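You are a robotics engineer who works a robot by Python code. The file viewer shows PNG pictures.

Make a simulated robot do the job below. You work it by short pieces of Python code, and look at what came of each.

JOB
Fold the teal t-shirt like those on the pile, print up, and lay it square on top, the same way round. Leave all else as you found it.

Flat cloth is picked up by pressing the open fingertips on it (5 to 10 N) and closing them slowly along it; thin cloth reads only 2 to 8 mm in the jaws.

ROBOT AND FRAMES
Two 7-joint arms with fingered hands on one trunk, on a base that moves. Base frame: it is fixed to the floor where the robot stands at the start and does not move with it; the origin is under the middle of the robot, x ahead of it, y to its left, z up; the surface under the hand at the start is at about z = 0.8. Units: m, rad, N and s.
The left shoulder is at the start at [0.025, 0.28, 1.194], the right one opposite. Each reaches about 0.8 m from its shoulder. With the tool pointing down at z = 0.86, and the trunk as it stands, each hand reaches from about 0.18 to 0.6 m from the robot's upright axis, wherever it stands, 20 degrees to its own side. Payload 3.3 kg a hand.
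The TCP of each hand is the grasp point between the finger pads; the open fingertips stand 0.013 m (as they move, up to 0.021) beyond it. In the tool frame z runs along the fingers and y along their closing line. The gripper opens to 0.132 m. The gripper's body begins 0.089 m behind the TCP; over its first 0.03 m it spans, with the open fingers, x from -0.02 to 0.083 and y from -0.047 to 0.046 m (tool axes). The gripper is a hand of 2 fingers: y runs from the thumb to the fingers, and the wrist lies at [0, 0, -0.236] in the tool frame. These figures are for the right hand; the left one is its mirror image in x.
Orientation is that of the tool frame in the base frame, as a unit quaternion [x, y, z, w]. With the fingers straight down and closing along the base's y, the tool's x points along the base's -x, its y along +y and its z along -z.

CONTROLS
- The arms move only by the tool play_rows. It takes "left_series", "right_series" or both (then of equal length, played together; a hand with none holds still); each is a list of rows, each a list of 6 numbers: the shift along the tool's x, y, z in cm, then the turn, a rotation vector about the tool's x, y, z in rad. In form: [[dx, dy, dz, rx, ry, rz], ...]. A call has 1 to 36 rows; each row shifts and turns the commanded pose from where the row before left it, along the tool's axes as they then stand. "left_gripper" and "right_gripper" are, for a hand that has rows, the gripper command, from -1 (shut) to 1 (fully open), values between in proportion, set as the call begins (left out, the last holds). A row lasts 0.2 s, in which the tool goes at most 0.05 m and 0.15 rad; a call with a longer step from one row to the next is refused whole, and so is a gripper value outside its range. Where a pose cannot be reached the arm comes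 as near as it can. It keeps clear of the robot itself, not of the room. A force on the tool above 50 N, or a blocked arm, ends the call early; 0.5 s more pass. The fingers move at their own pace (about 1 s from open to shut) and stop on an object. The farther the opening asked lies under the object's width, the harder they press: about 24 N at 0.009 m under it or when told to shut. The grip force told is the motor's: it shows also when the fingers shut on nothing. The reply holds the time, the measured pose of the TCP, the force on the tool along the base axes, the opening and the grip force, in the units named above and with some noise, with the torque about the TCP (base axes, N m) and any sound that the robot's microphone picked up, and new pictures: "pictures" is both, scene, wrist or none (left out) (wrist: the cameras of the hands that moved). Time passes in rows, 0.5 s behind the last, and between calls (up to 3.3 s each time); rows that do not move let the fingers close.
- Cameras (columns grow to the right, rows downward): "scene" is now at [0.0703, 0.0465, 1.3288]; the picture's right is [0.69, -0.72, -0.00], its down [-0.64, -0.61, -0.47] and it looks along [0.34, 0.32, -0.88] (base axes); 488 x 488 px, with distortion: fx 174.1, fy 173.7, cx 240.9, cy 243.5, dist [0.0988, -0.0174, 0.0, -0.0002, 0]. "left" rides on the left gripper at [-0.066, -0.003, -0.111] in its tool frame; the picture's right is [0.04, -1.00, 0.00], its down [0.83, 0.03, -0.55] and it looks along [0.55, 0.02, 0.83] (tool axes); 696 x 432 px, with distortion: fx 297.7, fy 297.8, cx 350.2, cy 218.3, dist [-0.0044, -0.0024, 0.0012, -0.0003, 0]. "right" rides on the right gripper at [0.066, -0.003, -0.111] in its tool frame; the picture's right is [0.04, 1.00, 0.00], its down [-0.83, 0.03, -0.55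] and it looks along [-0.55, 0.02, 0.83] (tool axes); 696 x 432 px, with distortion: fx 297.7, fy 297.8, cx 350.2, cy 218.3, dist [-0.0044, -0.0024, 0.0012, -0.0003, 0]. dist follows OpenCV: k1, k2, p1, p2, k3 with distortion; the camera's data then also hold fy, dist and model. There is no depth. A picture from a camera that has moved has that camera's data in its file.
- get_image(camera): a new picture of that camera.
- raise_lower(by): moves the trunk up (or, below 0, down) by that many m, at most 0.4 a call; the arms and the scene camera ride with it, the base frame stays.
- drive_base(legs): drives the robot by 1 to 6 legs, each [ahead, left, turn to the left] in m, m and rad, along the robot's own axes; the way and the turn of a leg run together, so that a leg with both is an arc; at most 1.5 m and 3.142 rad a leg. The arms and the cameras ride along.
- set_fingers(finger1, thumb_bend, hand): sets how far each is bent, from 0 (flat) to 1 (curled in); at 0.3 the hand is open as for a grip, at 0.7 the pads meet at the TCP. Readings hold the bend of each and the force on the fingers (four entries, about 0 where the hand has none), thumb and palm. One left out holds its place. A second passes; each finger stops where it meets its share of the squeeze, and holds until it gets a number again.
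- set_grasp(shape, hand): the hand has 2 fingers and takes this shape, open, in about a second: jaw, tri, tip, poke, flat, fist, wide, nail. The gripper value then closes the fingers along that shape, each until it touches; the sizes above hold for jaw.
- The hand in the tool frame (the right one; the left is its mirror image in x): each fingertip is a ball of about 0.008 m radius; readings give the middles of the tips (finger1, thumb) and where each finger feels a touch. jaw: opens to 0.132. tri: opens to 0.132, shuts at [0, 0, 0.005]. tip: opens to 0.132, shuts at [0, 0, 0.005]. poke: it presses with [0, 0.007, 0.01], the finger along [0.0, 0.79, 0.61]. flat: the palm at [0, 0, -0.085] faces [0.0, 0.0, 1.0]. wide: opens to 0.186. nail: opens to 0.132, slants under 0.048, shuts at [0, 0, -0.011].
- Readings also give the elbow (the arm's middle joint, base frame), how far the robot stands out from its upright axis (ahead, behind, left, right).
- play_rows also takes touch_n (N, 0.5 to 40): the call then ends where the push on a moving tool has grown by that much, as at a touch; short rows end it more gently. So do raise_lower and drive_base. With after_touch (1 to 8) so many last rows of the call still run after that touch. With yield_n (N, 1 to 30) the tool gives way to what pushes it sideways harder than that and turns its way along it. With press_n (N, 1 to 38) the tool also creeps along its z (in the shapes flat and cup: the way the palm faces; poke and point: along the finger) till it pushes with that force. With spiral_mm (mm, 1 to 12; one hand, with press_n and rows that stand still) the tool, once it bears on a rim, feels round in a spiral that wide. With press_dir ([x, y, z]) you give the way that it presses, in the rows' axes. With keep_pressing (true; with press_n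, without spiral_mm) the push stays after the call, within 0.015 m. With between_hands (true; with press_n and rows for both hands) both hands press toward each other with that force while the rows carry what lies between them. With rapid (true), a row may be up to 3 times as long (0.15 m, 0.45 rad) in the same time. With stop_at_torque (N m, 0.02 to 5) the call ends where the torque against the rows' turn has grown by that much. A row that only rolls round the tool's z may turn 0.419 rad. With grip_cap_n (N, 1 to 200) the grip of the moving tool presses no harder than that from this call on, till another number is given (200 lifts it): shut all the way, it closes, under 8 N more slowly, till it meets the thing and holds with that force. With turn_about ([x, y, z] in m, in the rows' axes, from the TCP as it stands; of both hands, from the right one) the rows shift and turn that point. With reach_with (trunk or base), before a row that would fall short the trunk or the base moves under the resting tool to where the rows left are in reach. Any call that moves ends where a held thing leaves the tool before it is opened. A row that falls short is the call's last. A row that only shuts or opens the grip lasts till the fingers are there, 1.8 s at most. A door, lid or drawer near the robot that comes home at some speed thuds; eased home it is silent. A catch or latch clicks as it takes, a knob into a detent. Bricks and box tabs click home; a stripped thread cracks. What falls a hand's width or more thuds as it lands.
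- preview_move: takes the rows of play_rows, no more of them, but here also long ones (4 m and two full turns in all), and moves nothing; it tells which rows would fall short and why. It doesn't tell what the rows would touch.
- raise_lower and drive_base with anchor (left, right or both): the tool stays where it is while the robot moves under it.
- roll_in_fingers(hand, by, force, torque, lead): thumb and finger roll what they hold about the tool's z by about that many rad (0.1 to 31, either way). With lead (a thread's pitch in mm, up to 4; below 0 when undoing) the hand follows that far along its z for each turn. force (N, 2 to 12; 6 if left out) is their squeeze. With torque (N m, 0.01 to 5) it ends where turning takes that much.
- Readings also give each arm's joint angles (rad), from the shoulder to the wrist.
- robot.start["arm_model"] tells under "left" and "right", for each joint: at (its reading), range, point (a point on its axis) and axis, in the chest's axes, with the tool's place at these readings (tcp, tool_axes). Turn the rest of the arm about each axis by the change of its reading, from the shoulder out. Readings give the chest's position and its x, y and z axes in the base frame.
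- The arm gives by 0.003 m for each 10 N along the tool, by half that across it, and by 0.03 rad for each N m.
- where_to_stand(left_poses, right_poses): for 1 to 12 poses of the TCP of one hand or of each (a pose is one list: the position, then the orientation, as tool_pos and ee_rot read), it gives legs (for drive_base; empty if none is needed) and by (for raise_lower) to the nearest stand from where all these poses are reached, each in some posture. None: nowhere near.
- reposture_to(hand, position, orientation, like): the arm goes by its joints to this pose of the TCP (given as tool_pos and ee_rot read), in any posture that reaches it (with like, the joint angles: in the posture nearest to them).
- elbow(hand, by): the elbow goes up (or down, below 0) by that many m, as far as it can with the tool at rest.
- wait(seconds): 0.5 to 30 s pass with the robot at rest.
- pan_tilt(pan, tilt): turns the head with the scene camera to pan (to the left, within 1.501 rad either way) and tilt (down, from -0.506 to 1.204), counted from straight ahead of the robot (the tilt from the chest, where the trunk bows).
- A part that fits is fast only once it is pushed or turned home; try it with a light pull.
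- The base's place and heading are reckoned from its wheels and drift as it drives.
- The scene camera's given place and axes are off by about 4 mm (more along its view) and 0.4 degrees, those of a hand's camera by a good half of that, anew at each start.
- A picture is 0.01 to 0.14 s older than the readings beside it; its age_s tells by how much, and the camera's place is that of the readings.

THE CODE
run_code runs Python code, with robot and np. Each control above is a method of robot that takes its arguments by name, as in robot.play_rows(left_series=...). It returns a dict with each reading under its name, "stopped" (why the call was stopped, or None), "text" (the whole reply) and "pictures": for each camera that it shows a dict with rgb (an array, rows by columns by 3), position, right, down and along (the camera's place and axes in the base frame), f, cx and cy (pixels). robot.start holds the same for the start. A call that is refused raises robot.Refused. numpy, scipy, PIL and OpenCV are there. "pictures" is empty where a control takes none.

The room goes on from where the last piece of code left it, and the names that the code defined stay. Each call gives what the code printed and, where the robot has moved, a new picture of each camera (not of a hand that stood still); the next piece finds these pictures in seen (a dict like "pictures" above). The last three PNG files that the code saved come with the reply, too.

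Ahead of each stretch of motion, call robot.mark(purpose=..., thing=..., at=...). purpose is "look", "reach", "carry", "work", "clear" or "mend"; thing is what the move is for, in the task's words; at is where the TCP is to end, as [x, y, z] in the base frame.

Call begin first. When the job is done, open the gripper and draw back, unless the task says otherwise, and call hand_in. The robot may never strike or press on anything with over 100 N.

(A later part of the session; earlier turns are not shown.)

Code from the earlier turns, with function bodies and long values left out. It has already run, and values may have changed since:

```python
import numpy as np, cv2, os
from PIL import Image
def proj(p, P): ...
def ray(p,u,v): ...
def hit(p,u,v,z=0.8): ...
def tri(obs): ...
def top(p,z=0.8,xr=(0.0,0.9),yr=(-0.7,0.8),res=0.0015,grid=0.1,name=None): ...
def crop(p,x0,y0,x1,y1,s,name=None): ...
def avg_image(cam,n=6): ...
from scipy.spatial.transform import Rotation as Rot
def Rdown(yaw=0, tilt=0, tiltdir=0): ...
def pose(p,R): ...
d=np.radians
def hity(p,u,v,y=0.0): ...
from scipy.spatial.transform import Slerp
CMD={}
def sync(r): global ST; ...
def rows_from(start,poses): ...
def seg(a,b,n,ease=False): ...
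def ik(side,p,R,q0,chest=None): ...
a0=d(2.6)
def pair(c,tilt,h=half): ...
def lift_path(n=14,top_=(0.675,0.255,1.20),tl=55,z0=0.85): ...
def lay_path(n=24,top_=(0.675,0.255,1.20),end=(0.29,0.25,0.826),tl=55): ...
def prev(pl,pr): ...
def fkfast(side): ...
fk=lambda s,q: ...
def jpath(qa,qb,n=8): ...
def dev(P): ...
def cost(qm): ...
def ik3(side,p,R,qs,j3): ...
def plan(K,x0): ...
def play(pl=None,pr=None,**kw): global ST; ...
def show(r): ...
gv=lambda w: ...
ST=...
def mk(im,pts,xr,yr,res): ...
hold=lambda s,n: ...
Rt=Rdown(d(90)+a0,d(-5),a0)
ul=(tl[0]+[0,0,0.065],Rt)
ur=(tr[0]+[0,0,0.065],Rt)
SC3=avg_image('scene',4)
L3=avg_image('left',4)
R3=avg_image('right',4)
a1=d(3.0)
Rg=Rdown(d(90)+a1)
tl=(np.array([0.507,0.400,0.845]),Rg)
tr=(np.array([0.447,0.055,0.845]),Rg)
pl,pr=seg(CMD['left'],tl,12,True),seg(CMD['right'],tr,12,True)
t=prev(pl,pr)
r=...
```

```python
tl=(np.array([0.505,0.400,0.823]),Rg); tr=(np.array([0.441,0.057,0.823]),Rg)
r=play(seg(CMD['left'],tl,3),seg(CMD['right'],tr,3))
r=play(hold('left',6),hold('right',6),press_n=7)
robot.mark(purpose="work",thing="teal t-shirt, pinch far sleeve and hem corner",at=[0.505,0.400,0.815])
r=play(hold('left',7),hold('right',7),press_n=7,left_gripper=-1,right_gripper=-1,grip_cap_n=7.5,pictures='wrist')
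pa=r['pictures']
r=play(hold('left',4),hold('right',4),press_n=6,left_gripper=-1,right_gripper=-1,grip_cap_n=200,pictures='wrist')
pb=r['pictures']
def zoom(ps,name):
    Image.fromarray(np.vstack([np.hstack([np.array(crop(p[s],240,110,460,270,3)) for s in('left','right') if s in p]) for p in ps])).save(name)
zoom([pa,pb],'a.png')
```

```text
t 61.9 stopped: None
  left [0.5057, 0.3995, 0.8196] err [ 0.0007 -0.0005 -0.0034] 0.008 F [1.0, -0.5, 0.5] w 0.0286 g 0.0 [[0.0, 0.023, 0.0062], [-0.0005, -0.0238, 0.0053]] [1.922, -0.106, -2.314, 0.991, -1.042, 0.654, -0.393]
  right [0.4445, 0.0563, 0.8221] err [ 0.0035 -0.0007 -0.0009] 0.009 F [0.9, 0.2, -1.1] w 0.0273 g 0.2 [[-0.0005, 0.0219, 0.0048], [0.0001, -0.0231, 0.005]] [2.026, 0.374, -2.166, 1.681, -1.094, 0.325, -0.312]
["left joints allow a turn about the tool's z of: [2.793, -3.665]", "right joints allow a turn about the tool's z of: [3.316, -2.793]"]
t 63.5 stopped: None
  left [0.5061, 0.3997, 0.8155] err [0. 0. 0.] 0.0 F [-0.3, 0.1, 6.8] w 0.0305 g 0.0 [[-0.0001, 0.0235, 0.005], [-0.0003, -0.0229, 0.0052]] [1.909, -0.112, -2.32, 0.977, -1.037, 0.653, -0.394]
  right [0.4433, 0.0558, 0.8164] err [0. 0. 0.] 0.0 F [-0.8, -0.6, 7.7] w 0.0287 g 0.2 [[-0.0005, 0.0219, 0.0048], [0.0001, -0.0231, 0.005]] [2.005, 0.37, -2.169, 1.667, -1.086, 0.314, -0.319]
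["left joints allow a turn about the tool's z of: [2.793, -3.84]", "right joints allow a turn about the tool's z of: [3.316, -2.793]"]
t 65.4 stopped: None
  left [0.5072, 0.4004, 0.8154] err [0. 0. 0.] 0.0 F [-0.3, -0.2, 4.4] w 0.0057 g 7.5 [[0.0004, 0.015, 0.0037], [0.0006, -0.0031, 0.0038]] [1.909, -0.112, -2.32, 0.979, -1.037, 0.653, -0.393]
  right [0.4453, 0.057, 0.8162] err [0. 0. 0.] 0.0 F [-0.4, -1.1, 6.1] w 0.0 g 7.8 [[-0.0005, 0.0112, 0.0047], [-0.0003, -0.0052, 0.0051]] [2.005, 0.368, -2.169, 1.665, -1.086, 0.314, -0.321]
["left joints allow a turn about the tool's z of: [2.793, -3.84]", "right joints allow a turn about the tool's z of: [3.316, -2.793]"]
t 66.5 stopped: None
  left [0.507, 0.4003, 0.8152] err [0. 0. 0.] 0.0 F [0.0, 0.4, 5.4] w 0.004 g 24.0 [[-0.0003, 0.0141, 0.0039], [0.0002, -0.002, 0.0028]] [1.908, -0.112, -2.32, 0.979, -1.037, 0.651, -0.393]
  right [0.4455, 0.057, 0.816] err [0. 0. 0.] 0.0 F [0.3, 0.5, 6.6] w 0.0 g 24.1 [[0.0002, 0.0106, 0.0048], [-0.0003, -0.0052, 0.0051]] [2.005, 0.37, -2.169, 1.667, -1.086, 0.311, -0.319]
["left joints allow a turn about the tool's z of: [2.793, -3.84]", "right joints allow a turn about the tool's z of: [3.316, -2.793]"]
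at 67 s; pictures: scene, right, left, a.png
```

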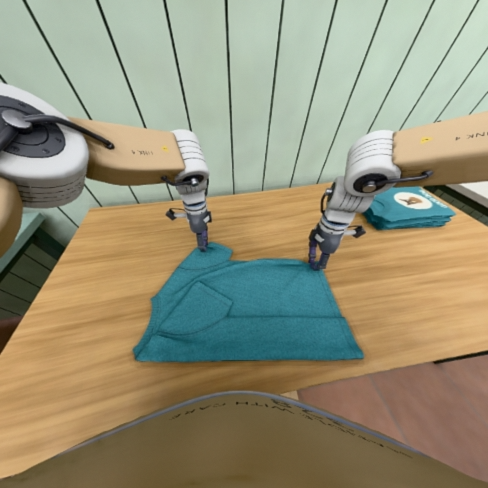

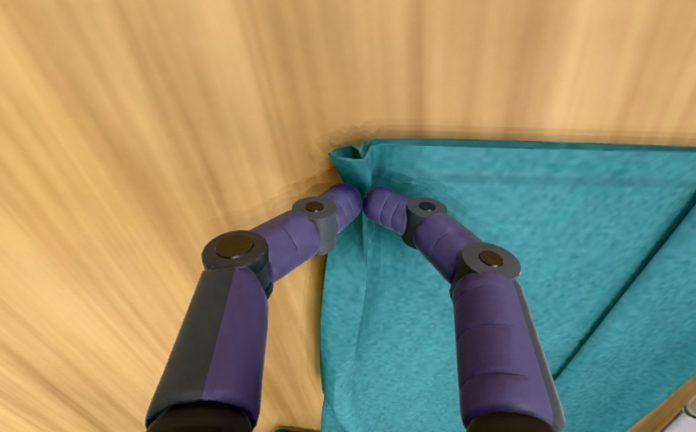

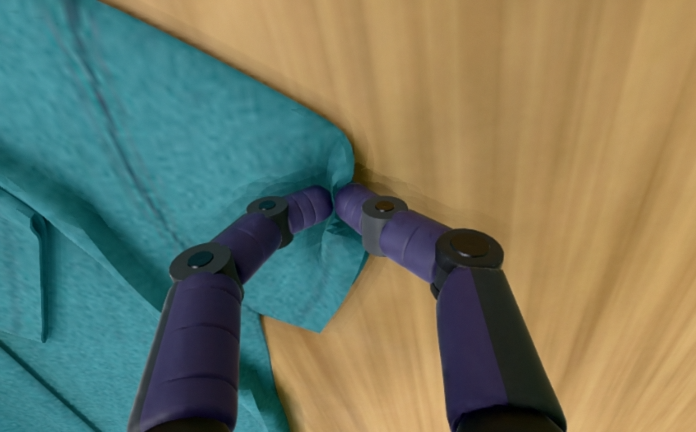

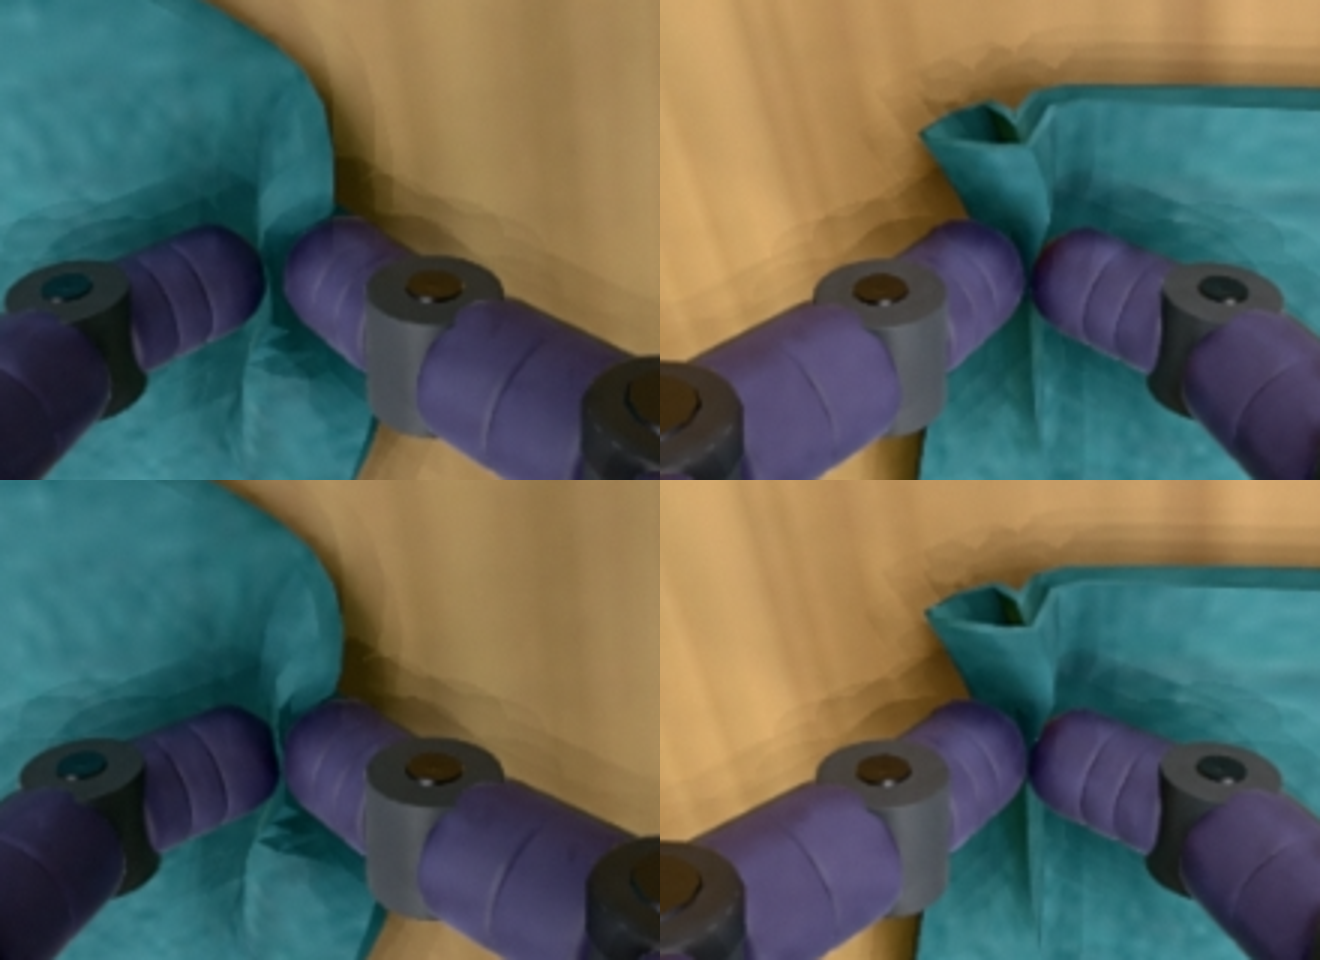

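```python
G2L=CMD['left'][0].copy(); G2R=CMD['right'][0].copy()
robot.mark(purpose="work",thing="teal t-shirt, fold second side in",at=[0.23,0.39,0.83])
tl=(G2L+[0,0,0.028],Rg); tr=(G2R+[-0.002,0,0.025],Rg)
r=play(seg(CMD['left'],tl,4),seg(CMD['right'],tr,4),pictures='both')
zoom([r['pictures']],'a.png')
top(r['pictures']['scene'],0.81,(0.1,0.75),(-0.1,0.65),0.0008,0.05,'b.png')
```

```text
t 67.8 stopped: None
  left [0.506, 0.4008, 0.8389] err [-0.001   0.0005 -0.0043] 0.009 F [-0.7, 0.5, -0.1] w 0.0039 g 23.8 [[-0.0001, 0.0125, 0.0036], [0.0, -0.0025, 0.0038]] [1.943, -0.086, -2.243, 0.979, -1.131, 0.646, -0.445]
  right [0.442, 0.0554, 0.8396] err [-0.0015 -0.0016 -0.0014] 0.003 F [0.5, 0.6, -0.2] w 0.0 g 23.9 [[0.0002, 0.0106, 0.0048], [-0.0003, -0.0052, 0.0051]] [2.061, 0.389, -2.145, 1.707, -1.121, 0.339, -0.305]
["left joints allow a turn about the tool's z of: [2.793, -3.665]", "right joints allow a turn about the tool's z of: [3.316, -2.793]"]
at 68 s; pictures: scene, right, left, a.png, b.png
```

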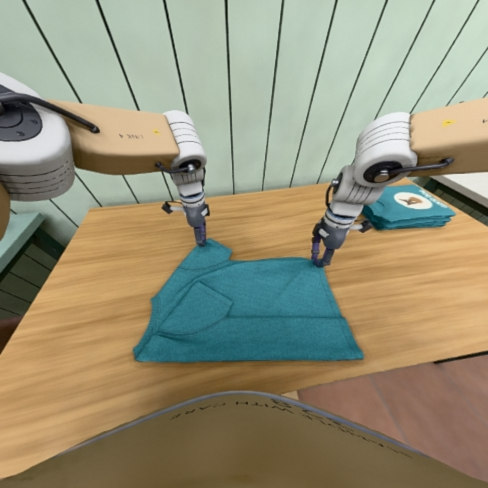

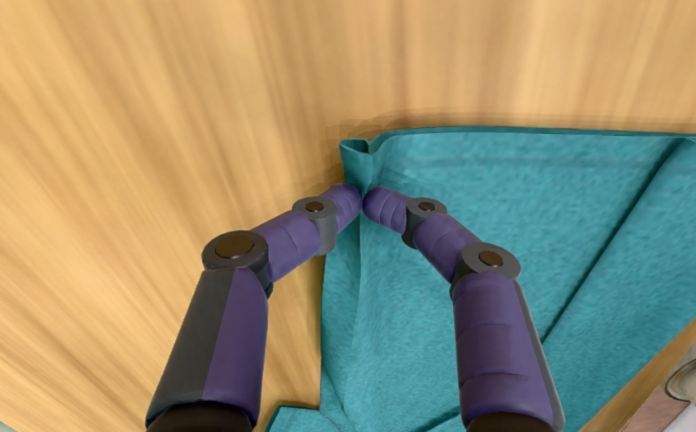

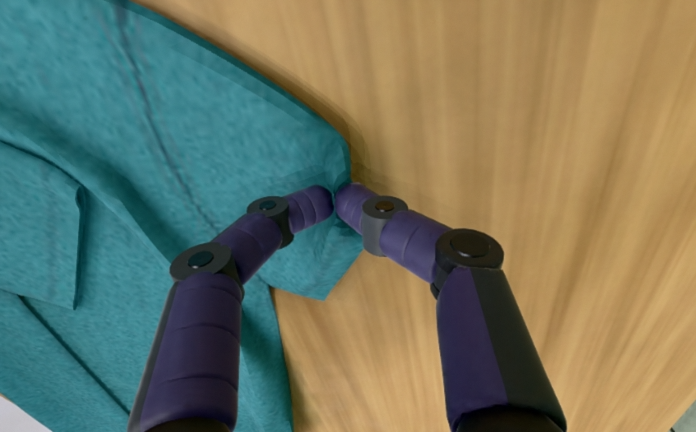

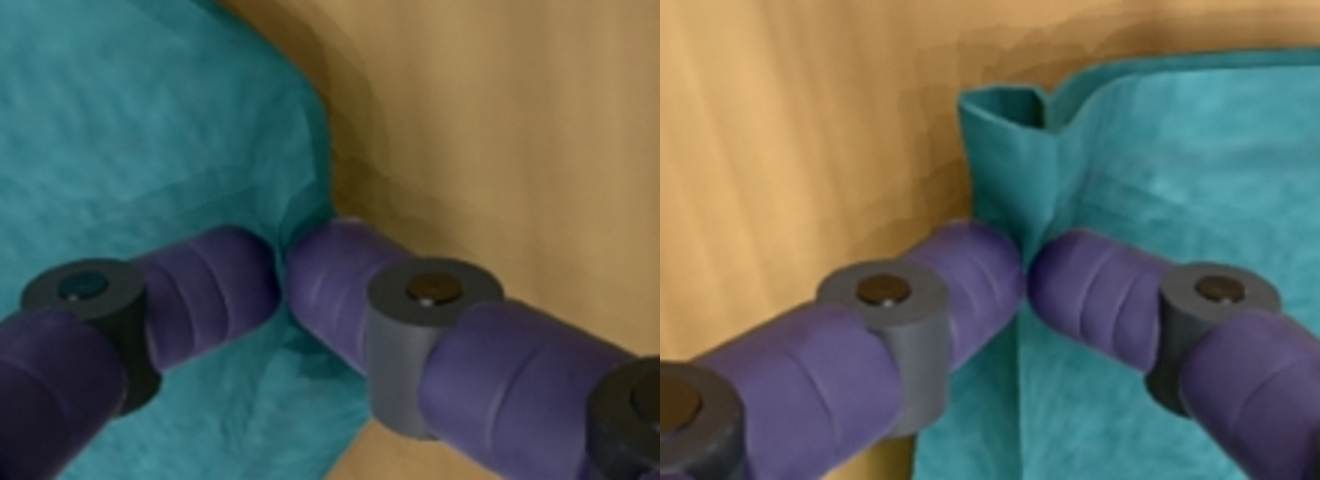

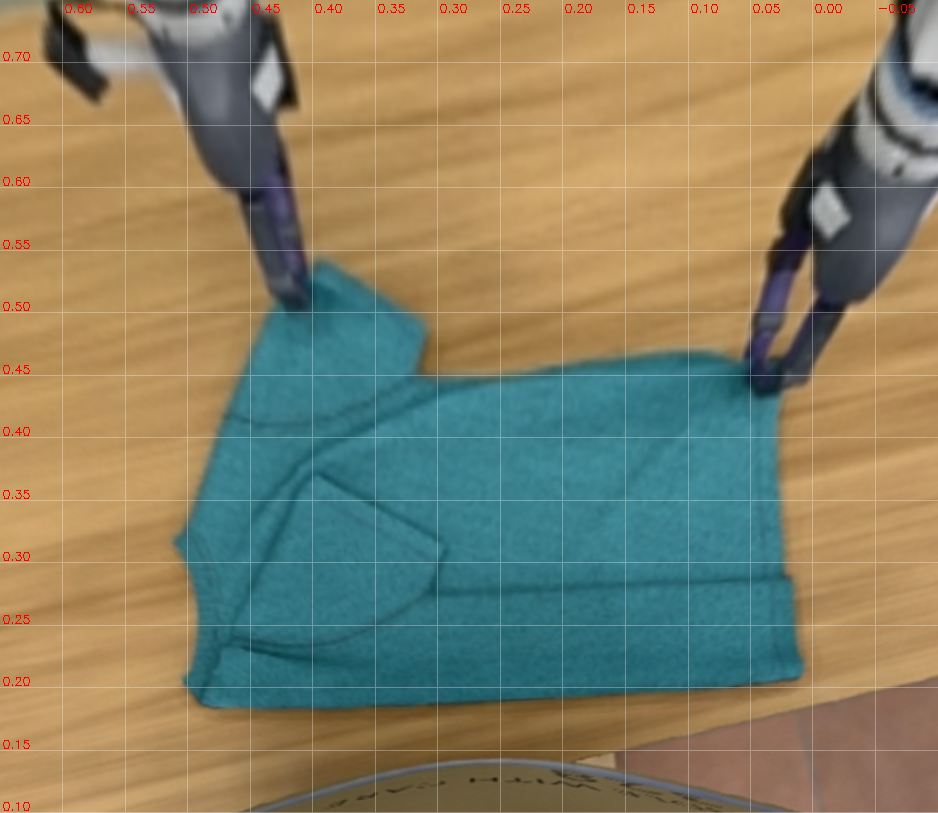

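```python
def arc(p0,p1,h,th0,th1,n,R0_,R1_=None,zb=None):
    out=[]; R1_=R0_ if R1_ is None else R1_; sl=Slerp([0,1],Rot.concatenate([R0_,R1_]))
    for i in range(1,n+1):
        t=i/n; e=0.6*t+0.4*(3*t*t-2*t**3); th=th0+(th1-th0)*e; s=(1-np.cos(th))/2
        p=np.array(p0)*(1-s)+np.array(p1)*s; p[2]+=h*np.sin(th); out.append((p,sl(e)))
    return out
EL=np.array([0.232,0.388,0.830]); ER=np.array([0.341,0.052,0.826])
pl=arc(G2L+[0,0,0.006],EL,0.125,d(12),d(163),24,Rg); pr=arc(G2R+[0,0,0.012],ER,0.05,d(16),d(160),24,Rg)
t=prev(pl,pr); print(t)
print([round(float(np.linalg.norm(a[0]-b[0])),3) for a,b in zip(pl,pr)], np.linalg.norm(G2L-G2R))
if 'every row' in t:
    r=play(pl,pr,pictures='both')
    top(r['pictures']['scene'],0.81,(0.1,0.6),(-0.1,0.65),0.0007,0.05,'b.png')
```

```text
every row is in reach
left fingertips at the last pose, as now bent (base frame): [[0.224, 0.387, 0.859], [0.239, 0.388, 0.859]]
right fingertips at the last pose, as now bent (base frame): [[0.332, 0.051, 0.834], [0.348, 0.051, 0.834]]
[0.348, 0.348, 0.348, 0.348, 0.348, 0.348, 0.347, 0.347, 0.347, 0.348, 0.348, 0.348, 0.349, 0.349, 0.35, 0.35, 0.351, 0.352, 0.352, 0.352, 0.353, 0.353, 0.353, 0.353] 0.3487660820664762
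t 77.0 stopped: None
  left [0.2394, 0.3854, 0.8629] err [ 0.0014 -0.0029 -0.0035] 0.011 F [0.2, -0.1, -0.3] w 0.0039 g 23.9 [[-0.0001, 0.0125, 0.0036], [0.0, -0.0025, 0.0038]] [2.14, 0.155, -1.794, 2.407, -1.094, 0.237, 0.703]
  right [0.3449, 0.0508, 0.839] err [ 0.0007 -0.0014 -0.0042] 0.003 F [0.3, 0.7, 0.9] w 0.0 g 24.2 [[0.0002, 0.0106, 0.0048], [-0.0003, -0.0052, 0.0051]] [2.112, 0.522, -2.07, 2.21, -1.131, 0.192, 0.042]
["left joints allow a turn about the tool's z of: [3.665, -2.269]", "right joints allow a turn about the tool's z of: [2.967, -2.967]"]
at 77 s; pictures: scene, right, left, b.png
```

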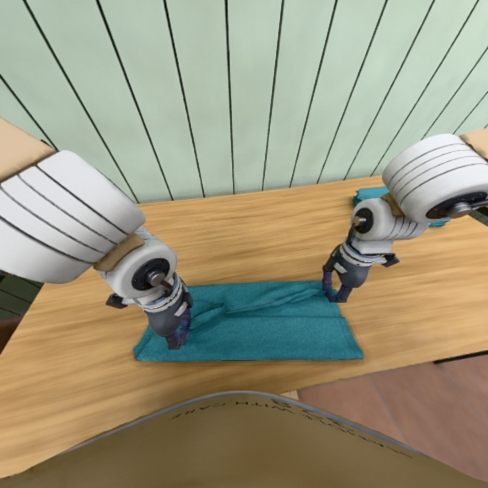

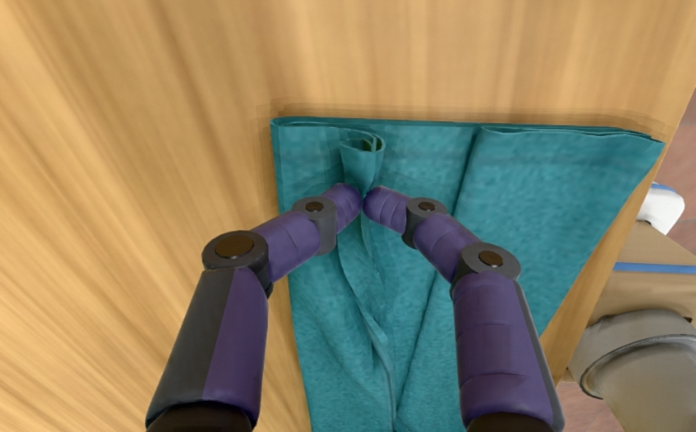

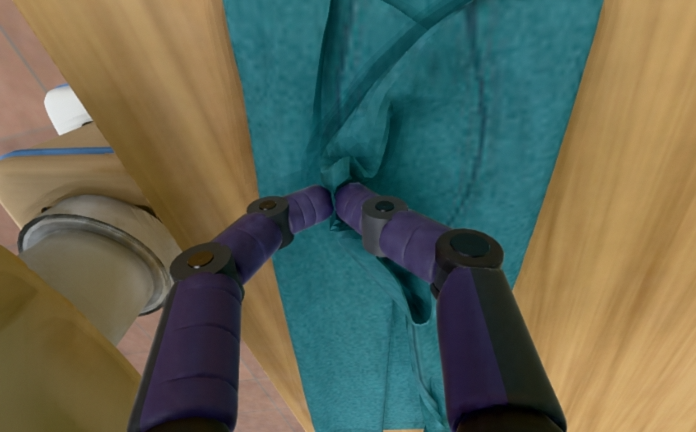

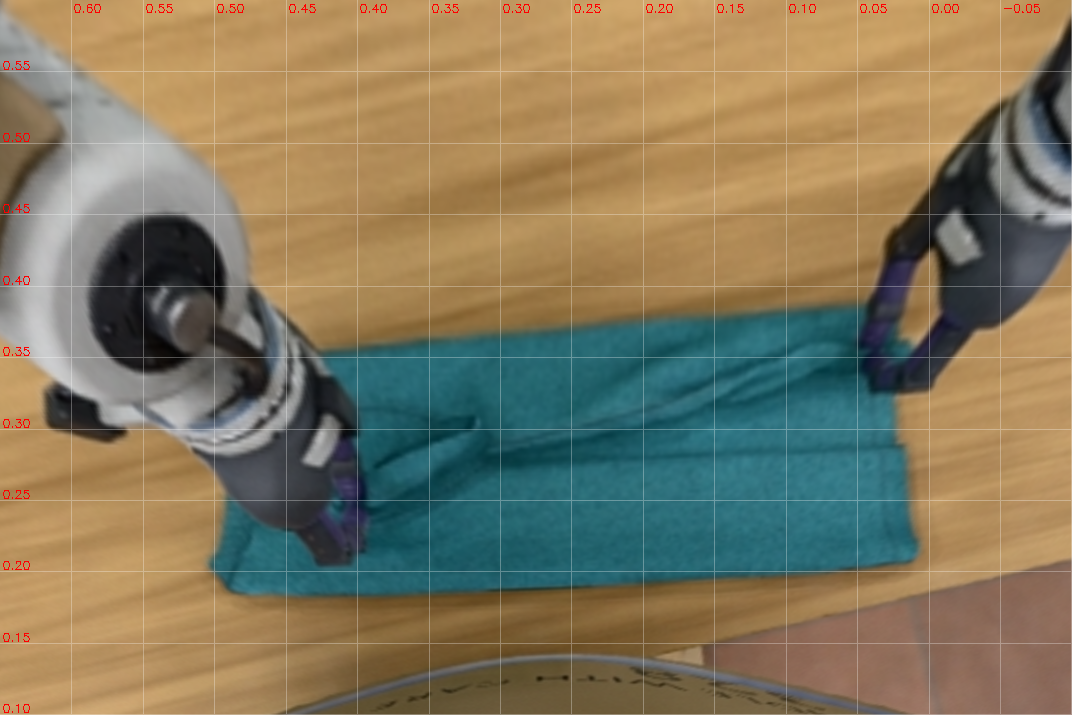

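```python
L5=avg_image('left',4); R5=avg_image('right',4); SC5=avg_image('scene',6)
def enh(im): 
    a=np.array(im).astype(float); return Image.fromarray(np.clip((a-10)*1.6,0,255).astype(np.uint8))
enh(crop(L5,200,0,620,432,2)).save('a.png')
a=top(L5,0.812,(0.15,0.45),(0.0,0.55),0.0005,0.05); b=top(R5,0.810,(0.15,0.45),(0.0,0.55),0.0005,0.05)
enh(np.vstack([a,b])).save('b.png')
enh(crop(SC5,120,260,380,380,5)).save('c.png')
```

```text
at 77 s; pictures: a.png, b.png, c.png
```

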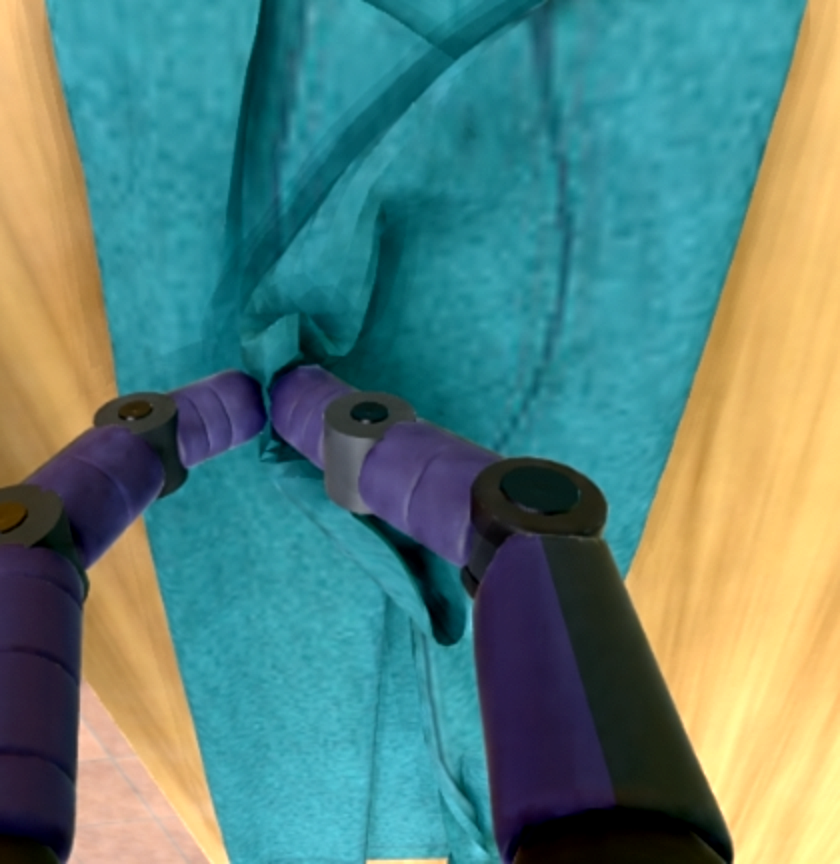

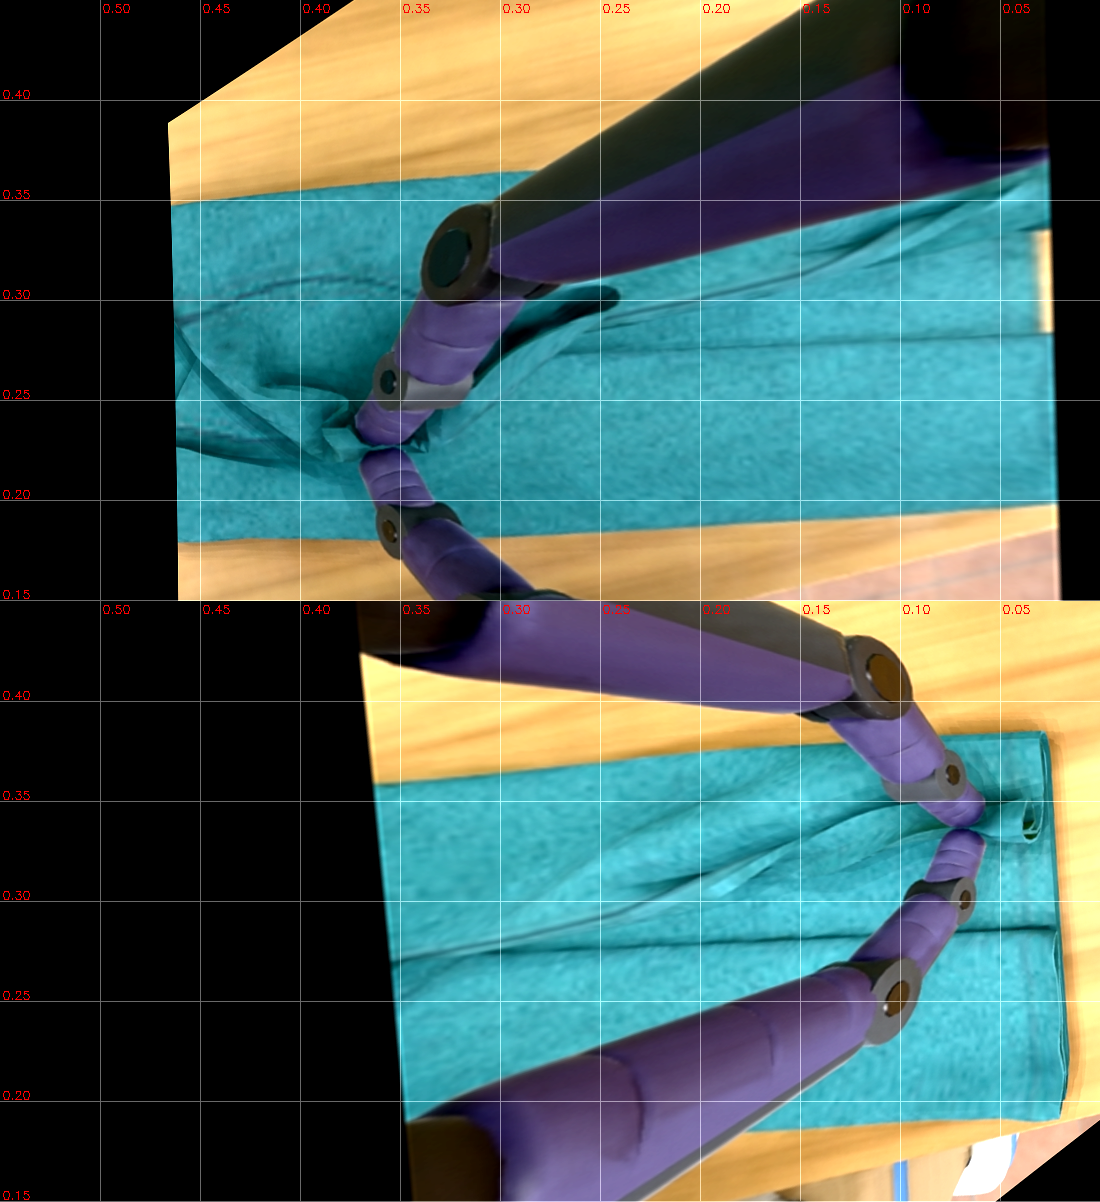

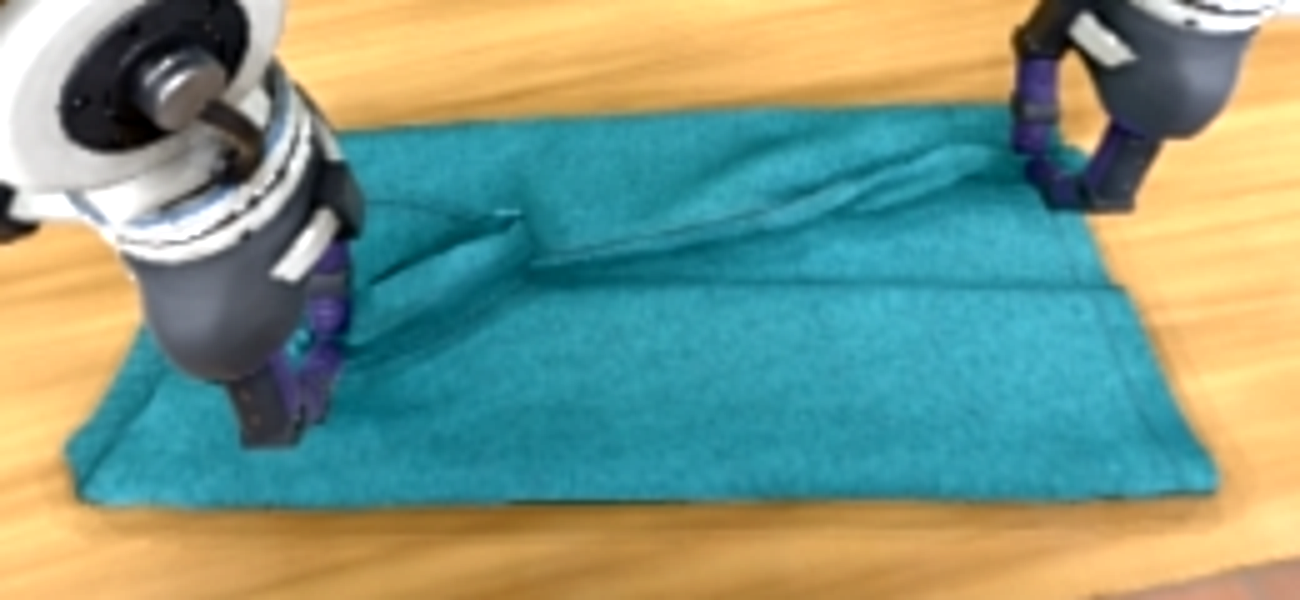

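```python
robot.mark(purpose="mend",thing="teal t-shirt, second fold too narrow at the shoulder",at=[0.256,0.388,0.83])
apL=(np.array([0.350,0.392,0.925]),Rg); apR=(np.array([0.356,0.054,0.848]),Rg)
eL=(np.array([0.258,0.389,0.832]),Rg); eR=(np.array([0.338,0.053,0.828]),Rg)
pl=seg(CMD['left'],apL,9,True)+seg(apL,eL,11,True); pr=seg(CMD['right'],apR,9,True)+seg(apR,eR,11,True)
t=prev(pl,pr); print(t)
if 'every row' in t:
    r=play(pl,pr,pictures='both')
    P=r['pictures']
    a=top(P['left'],0.812,(0.15,0.45),(0.0,0.55),0.0005,0.05); b=top(P['right'],0.810,(0.15,0.45),(0.0,0.55),0.0005,0.05)
    enh(np.vstack([a,b])).save('a.png')
    enh(top(P['scene'],0.81,(0.1,0.5),(-0.1,0.65),0.0007,0.05)).save('b.png')
```

```text
every row is in reach
left fingertips at the last pose, as now bent (base frame): [[0.244, 0.387, 0.825], [0.259, 0.388, 0.825]]
right fingertips at the last pose, as now bent (base frame): [[0.326, 0.051, 0.82], [0.342, 0.052, 0.82]]
t 81.6 stopped: None
  left [0.2582, 0.3865, 0.8306] err [ 0.0002 -0.0025 -0.0014] 0.007 F [-0.4, -0.1, -0.3] w 0.0043 g 23.2 [[-0.0001, 0.0125, 0.0036], [0.0003, -0.0018, 0.0032]] [2.033, 0.141, -1.878, 2.327, -1.117, 0.124, 0.604]
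  right [0.3377, 0.0526, 0.8253] err [-0.0003 -0.0004 -0.0027] 0.002 F [0.4, 0.2, -0.7] w 0.0 g 24.1 [[0.0002, 0.0106, 0.0048], [-0.0003, -0.0052, 0.0051]] [2.072, 0.517, -2.073, 2.231, -1.126, 0.141, 0.063]
["left joints allow a turn about the tool's z of: [3.491, -2.443]", "right joints allow a turn about the tool's z of: [2.967, -2.967]"]
at 82 s; pictures: scene, right, left, a.png, b.png
```

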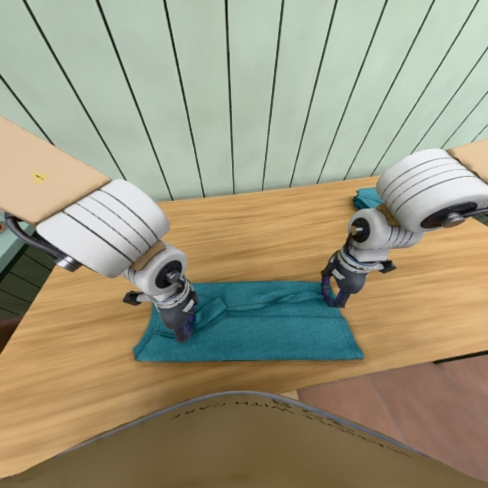

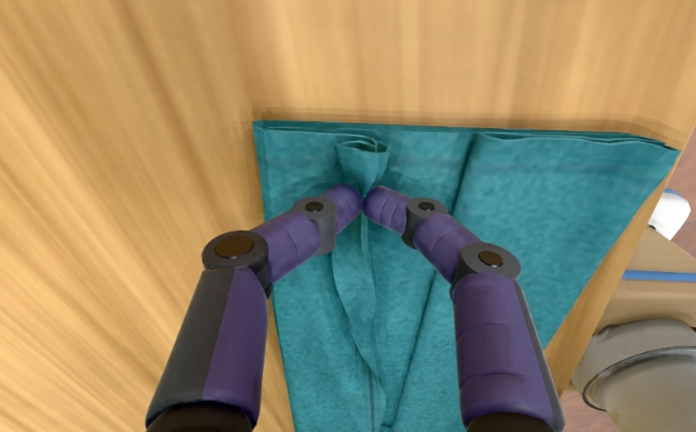

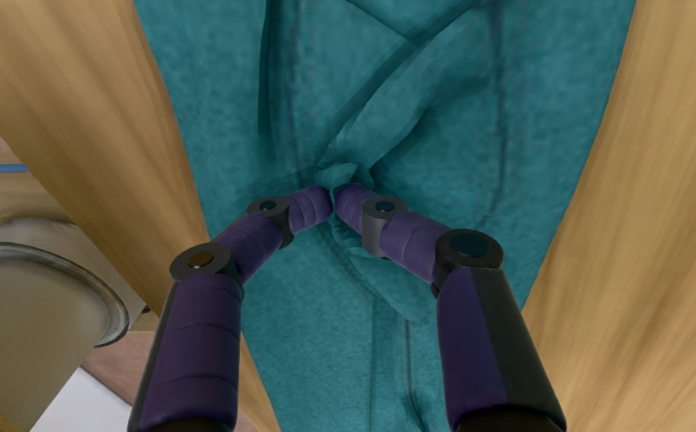

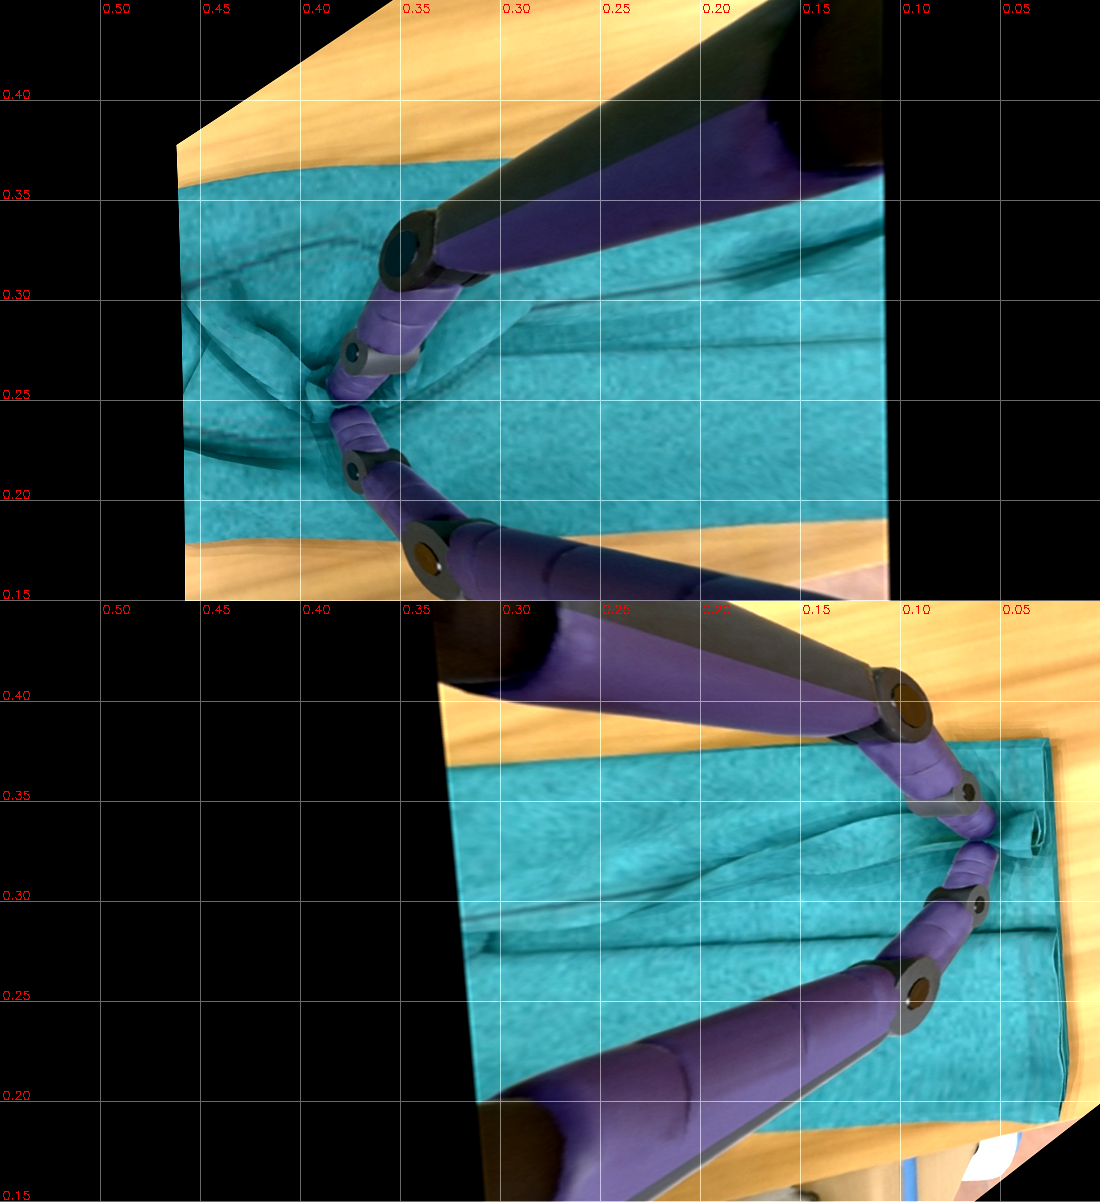

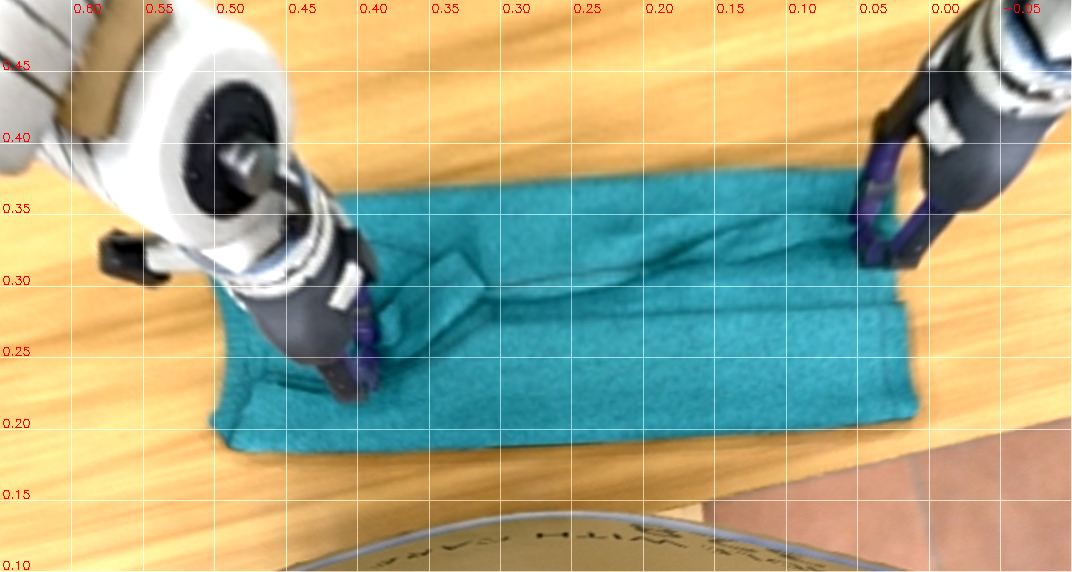

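```python
robot.mark(purpose="clear",thing="teal t-shirt, second fold",at=[0.24,0.39,0.90])
def rel(s,dx,up):
    p,R=CMD[s]; a=(p+[dx,0,0.006],R); return [CMD[s]]+seg(CMD[s],a,3)+seg(a,(a[0]+[0,0,up],R),5,True)
pl=rel('left',-0.022,0.06); pr=rel('right',-0.025,0.06)
t=prev(pl,pr); print(t)
if 'every row' in t:
    r=play(pl,pr,left_gripper=gv(0.036),right_gripper=gv(0.036),pictures='both')
    L6=avg_image('left',3); R6=avg_image('right',3); SC6=avg_image('scene',5)
    a=top(L6,0.812,(0.15,0.45),(0.0,0.55),0.0005,0.05); b=top(R6,0.810,(0.15,0.45),(0.0,0.55),0.0005,0.05)
    enh(np.vstack([a,b])).save('a.png')
    enh(top(SC6,0.81,(0.1,0.5),(-0.1,0.65),0.0007,0.05)).save('b.png')
```

```text
every row is in reach
left fingertips at the last pose, as now bent (base frame): [[0.222, 0.388, 0.891], [0.237, 0.388, 0.892]]
right fingertips at the last pose, as now bent (base frame): [[0.301, 0.052, 0.885], [0.317, 0.052, 0.885]]
t 84.6 stopped: None
  left [0.2375, 0.3887, 0.8965] err [ 0.0015 -0.0003 -0.0015] 0.007 F [0.4, 0.2, 0.3] w 0.0358 g 0.0 [[-0.0011, 0.0273, 0.0047], [0.0001, -0.0269, 0.0052]] [2.224, 0.202, -1.714, 2.419, -1.105, 0.361, 0.714]
  right [0.3117, 0.0507, 0.8892] err [-0.0013 -0.0023 -0.0048] 0.002 F [-0.3, -1.2, 0.5] w 0.0357 g 0.0 [[0.0001, 0.026, 0.006], [0.0004, -0.0267, 0.0047]] [2.272, 0.564, -1.974, 2.365, -1.161, 0.347, 0.178]
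["left joints allow a turn about the tool's z of: [3.665, -2.269]", "right joints allow a turn about the tool's z of: [2.793, -3.142]"]
at 85 s; pictures: scene, right, left, a.png, b.png
```

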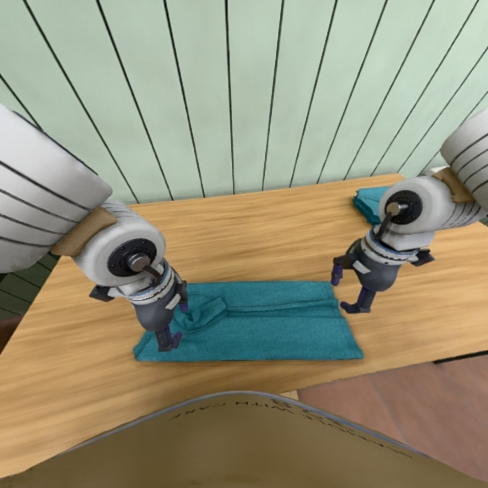

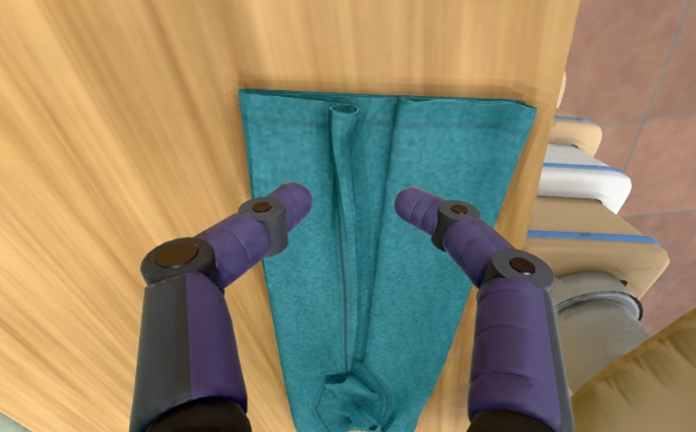

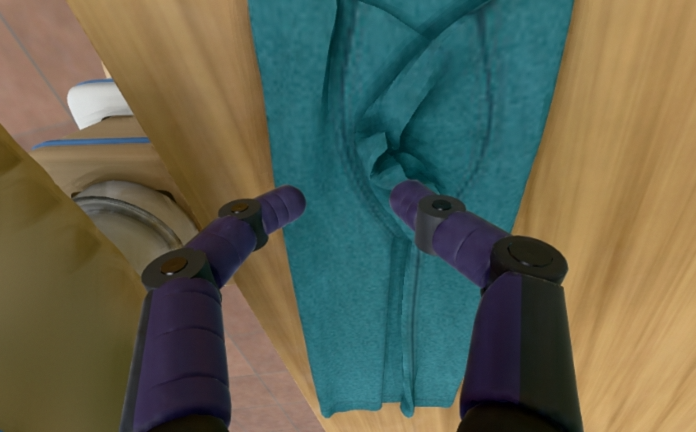

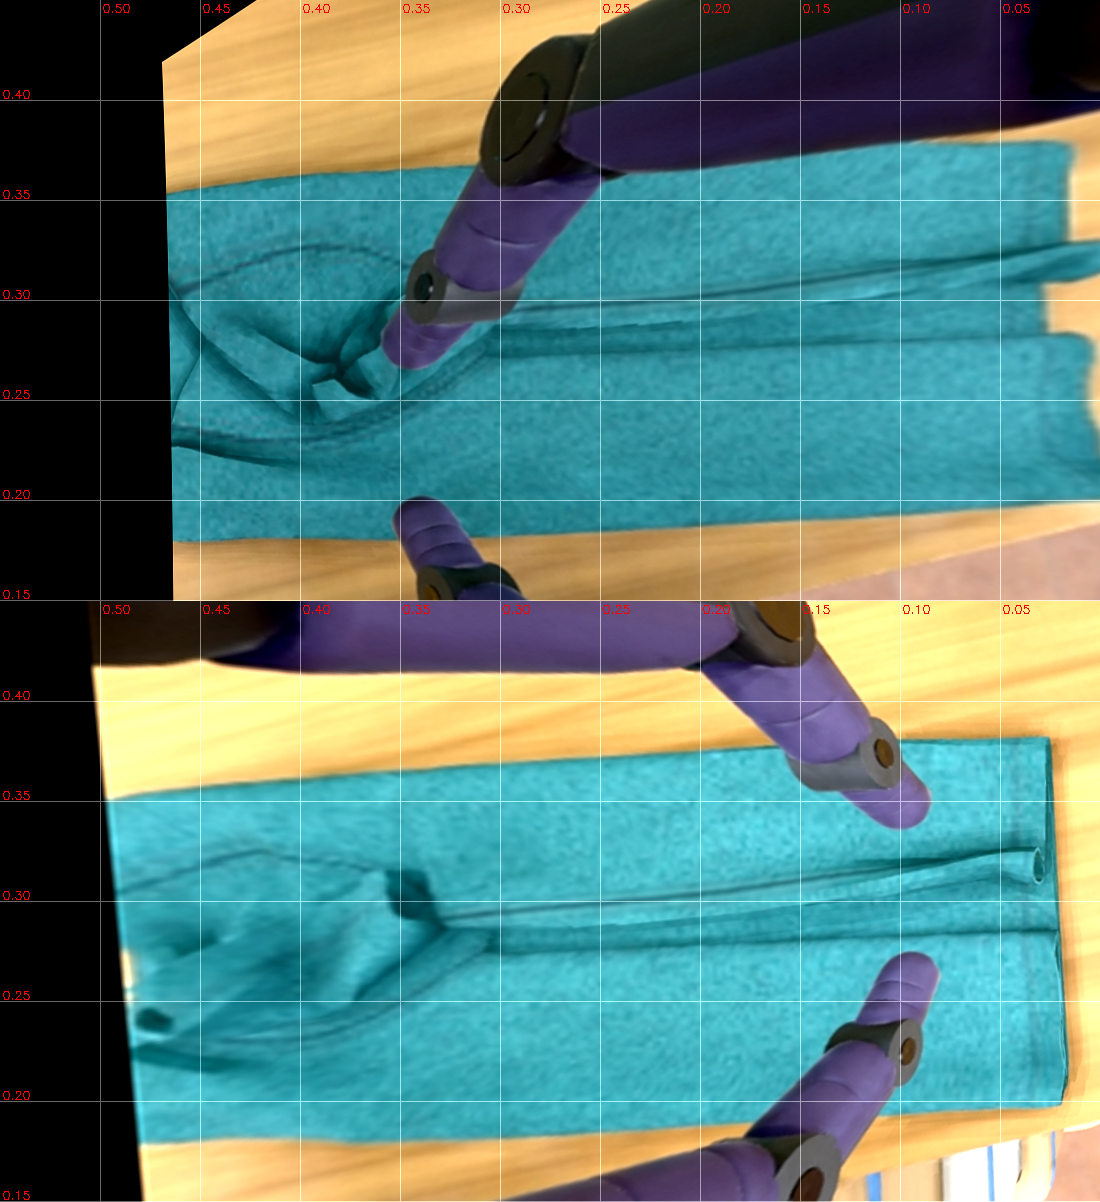

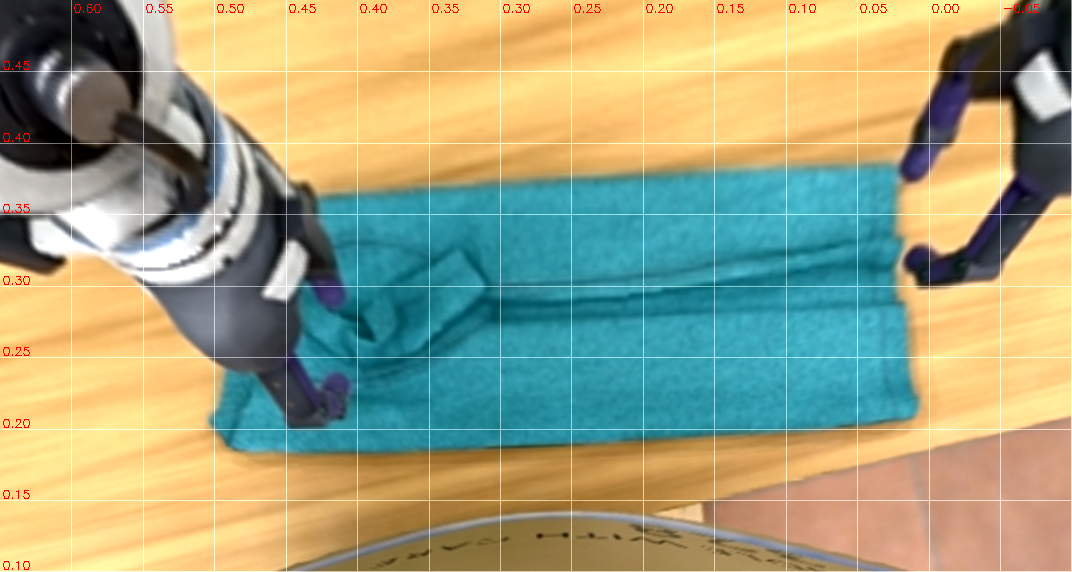

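```python
enh(crop(L6,310,0,530,260,4)).save('a.png')
enh(crop(R6,280,300,430,432,7)).save('b.png')
enh(crop(SC6,150,270,250,350,10)).save('c.png')
```

```text
at 85 s; pictures: a.png, b.png, c.png
```

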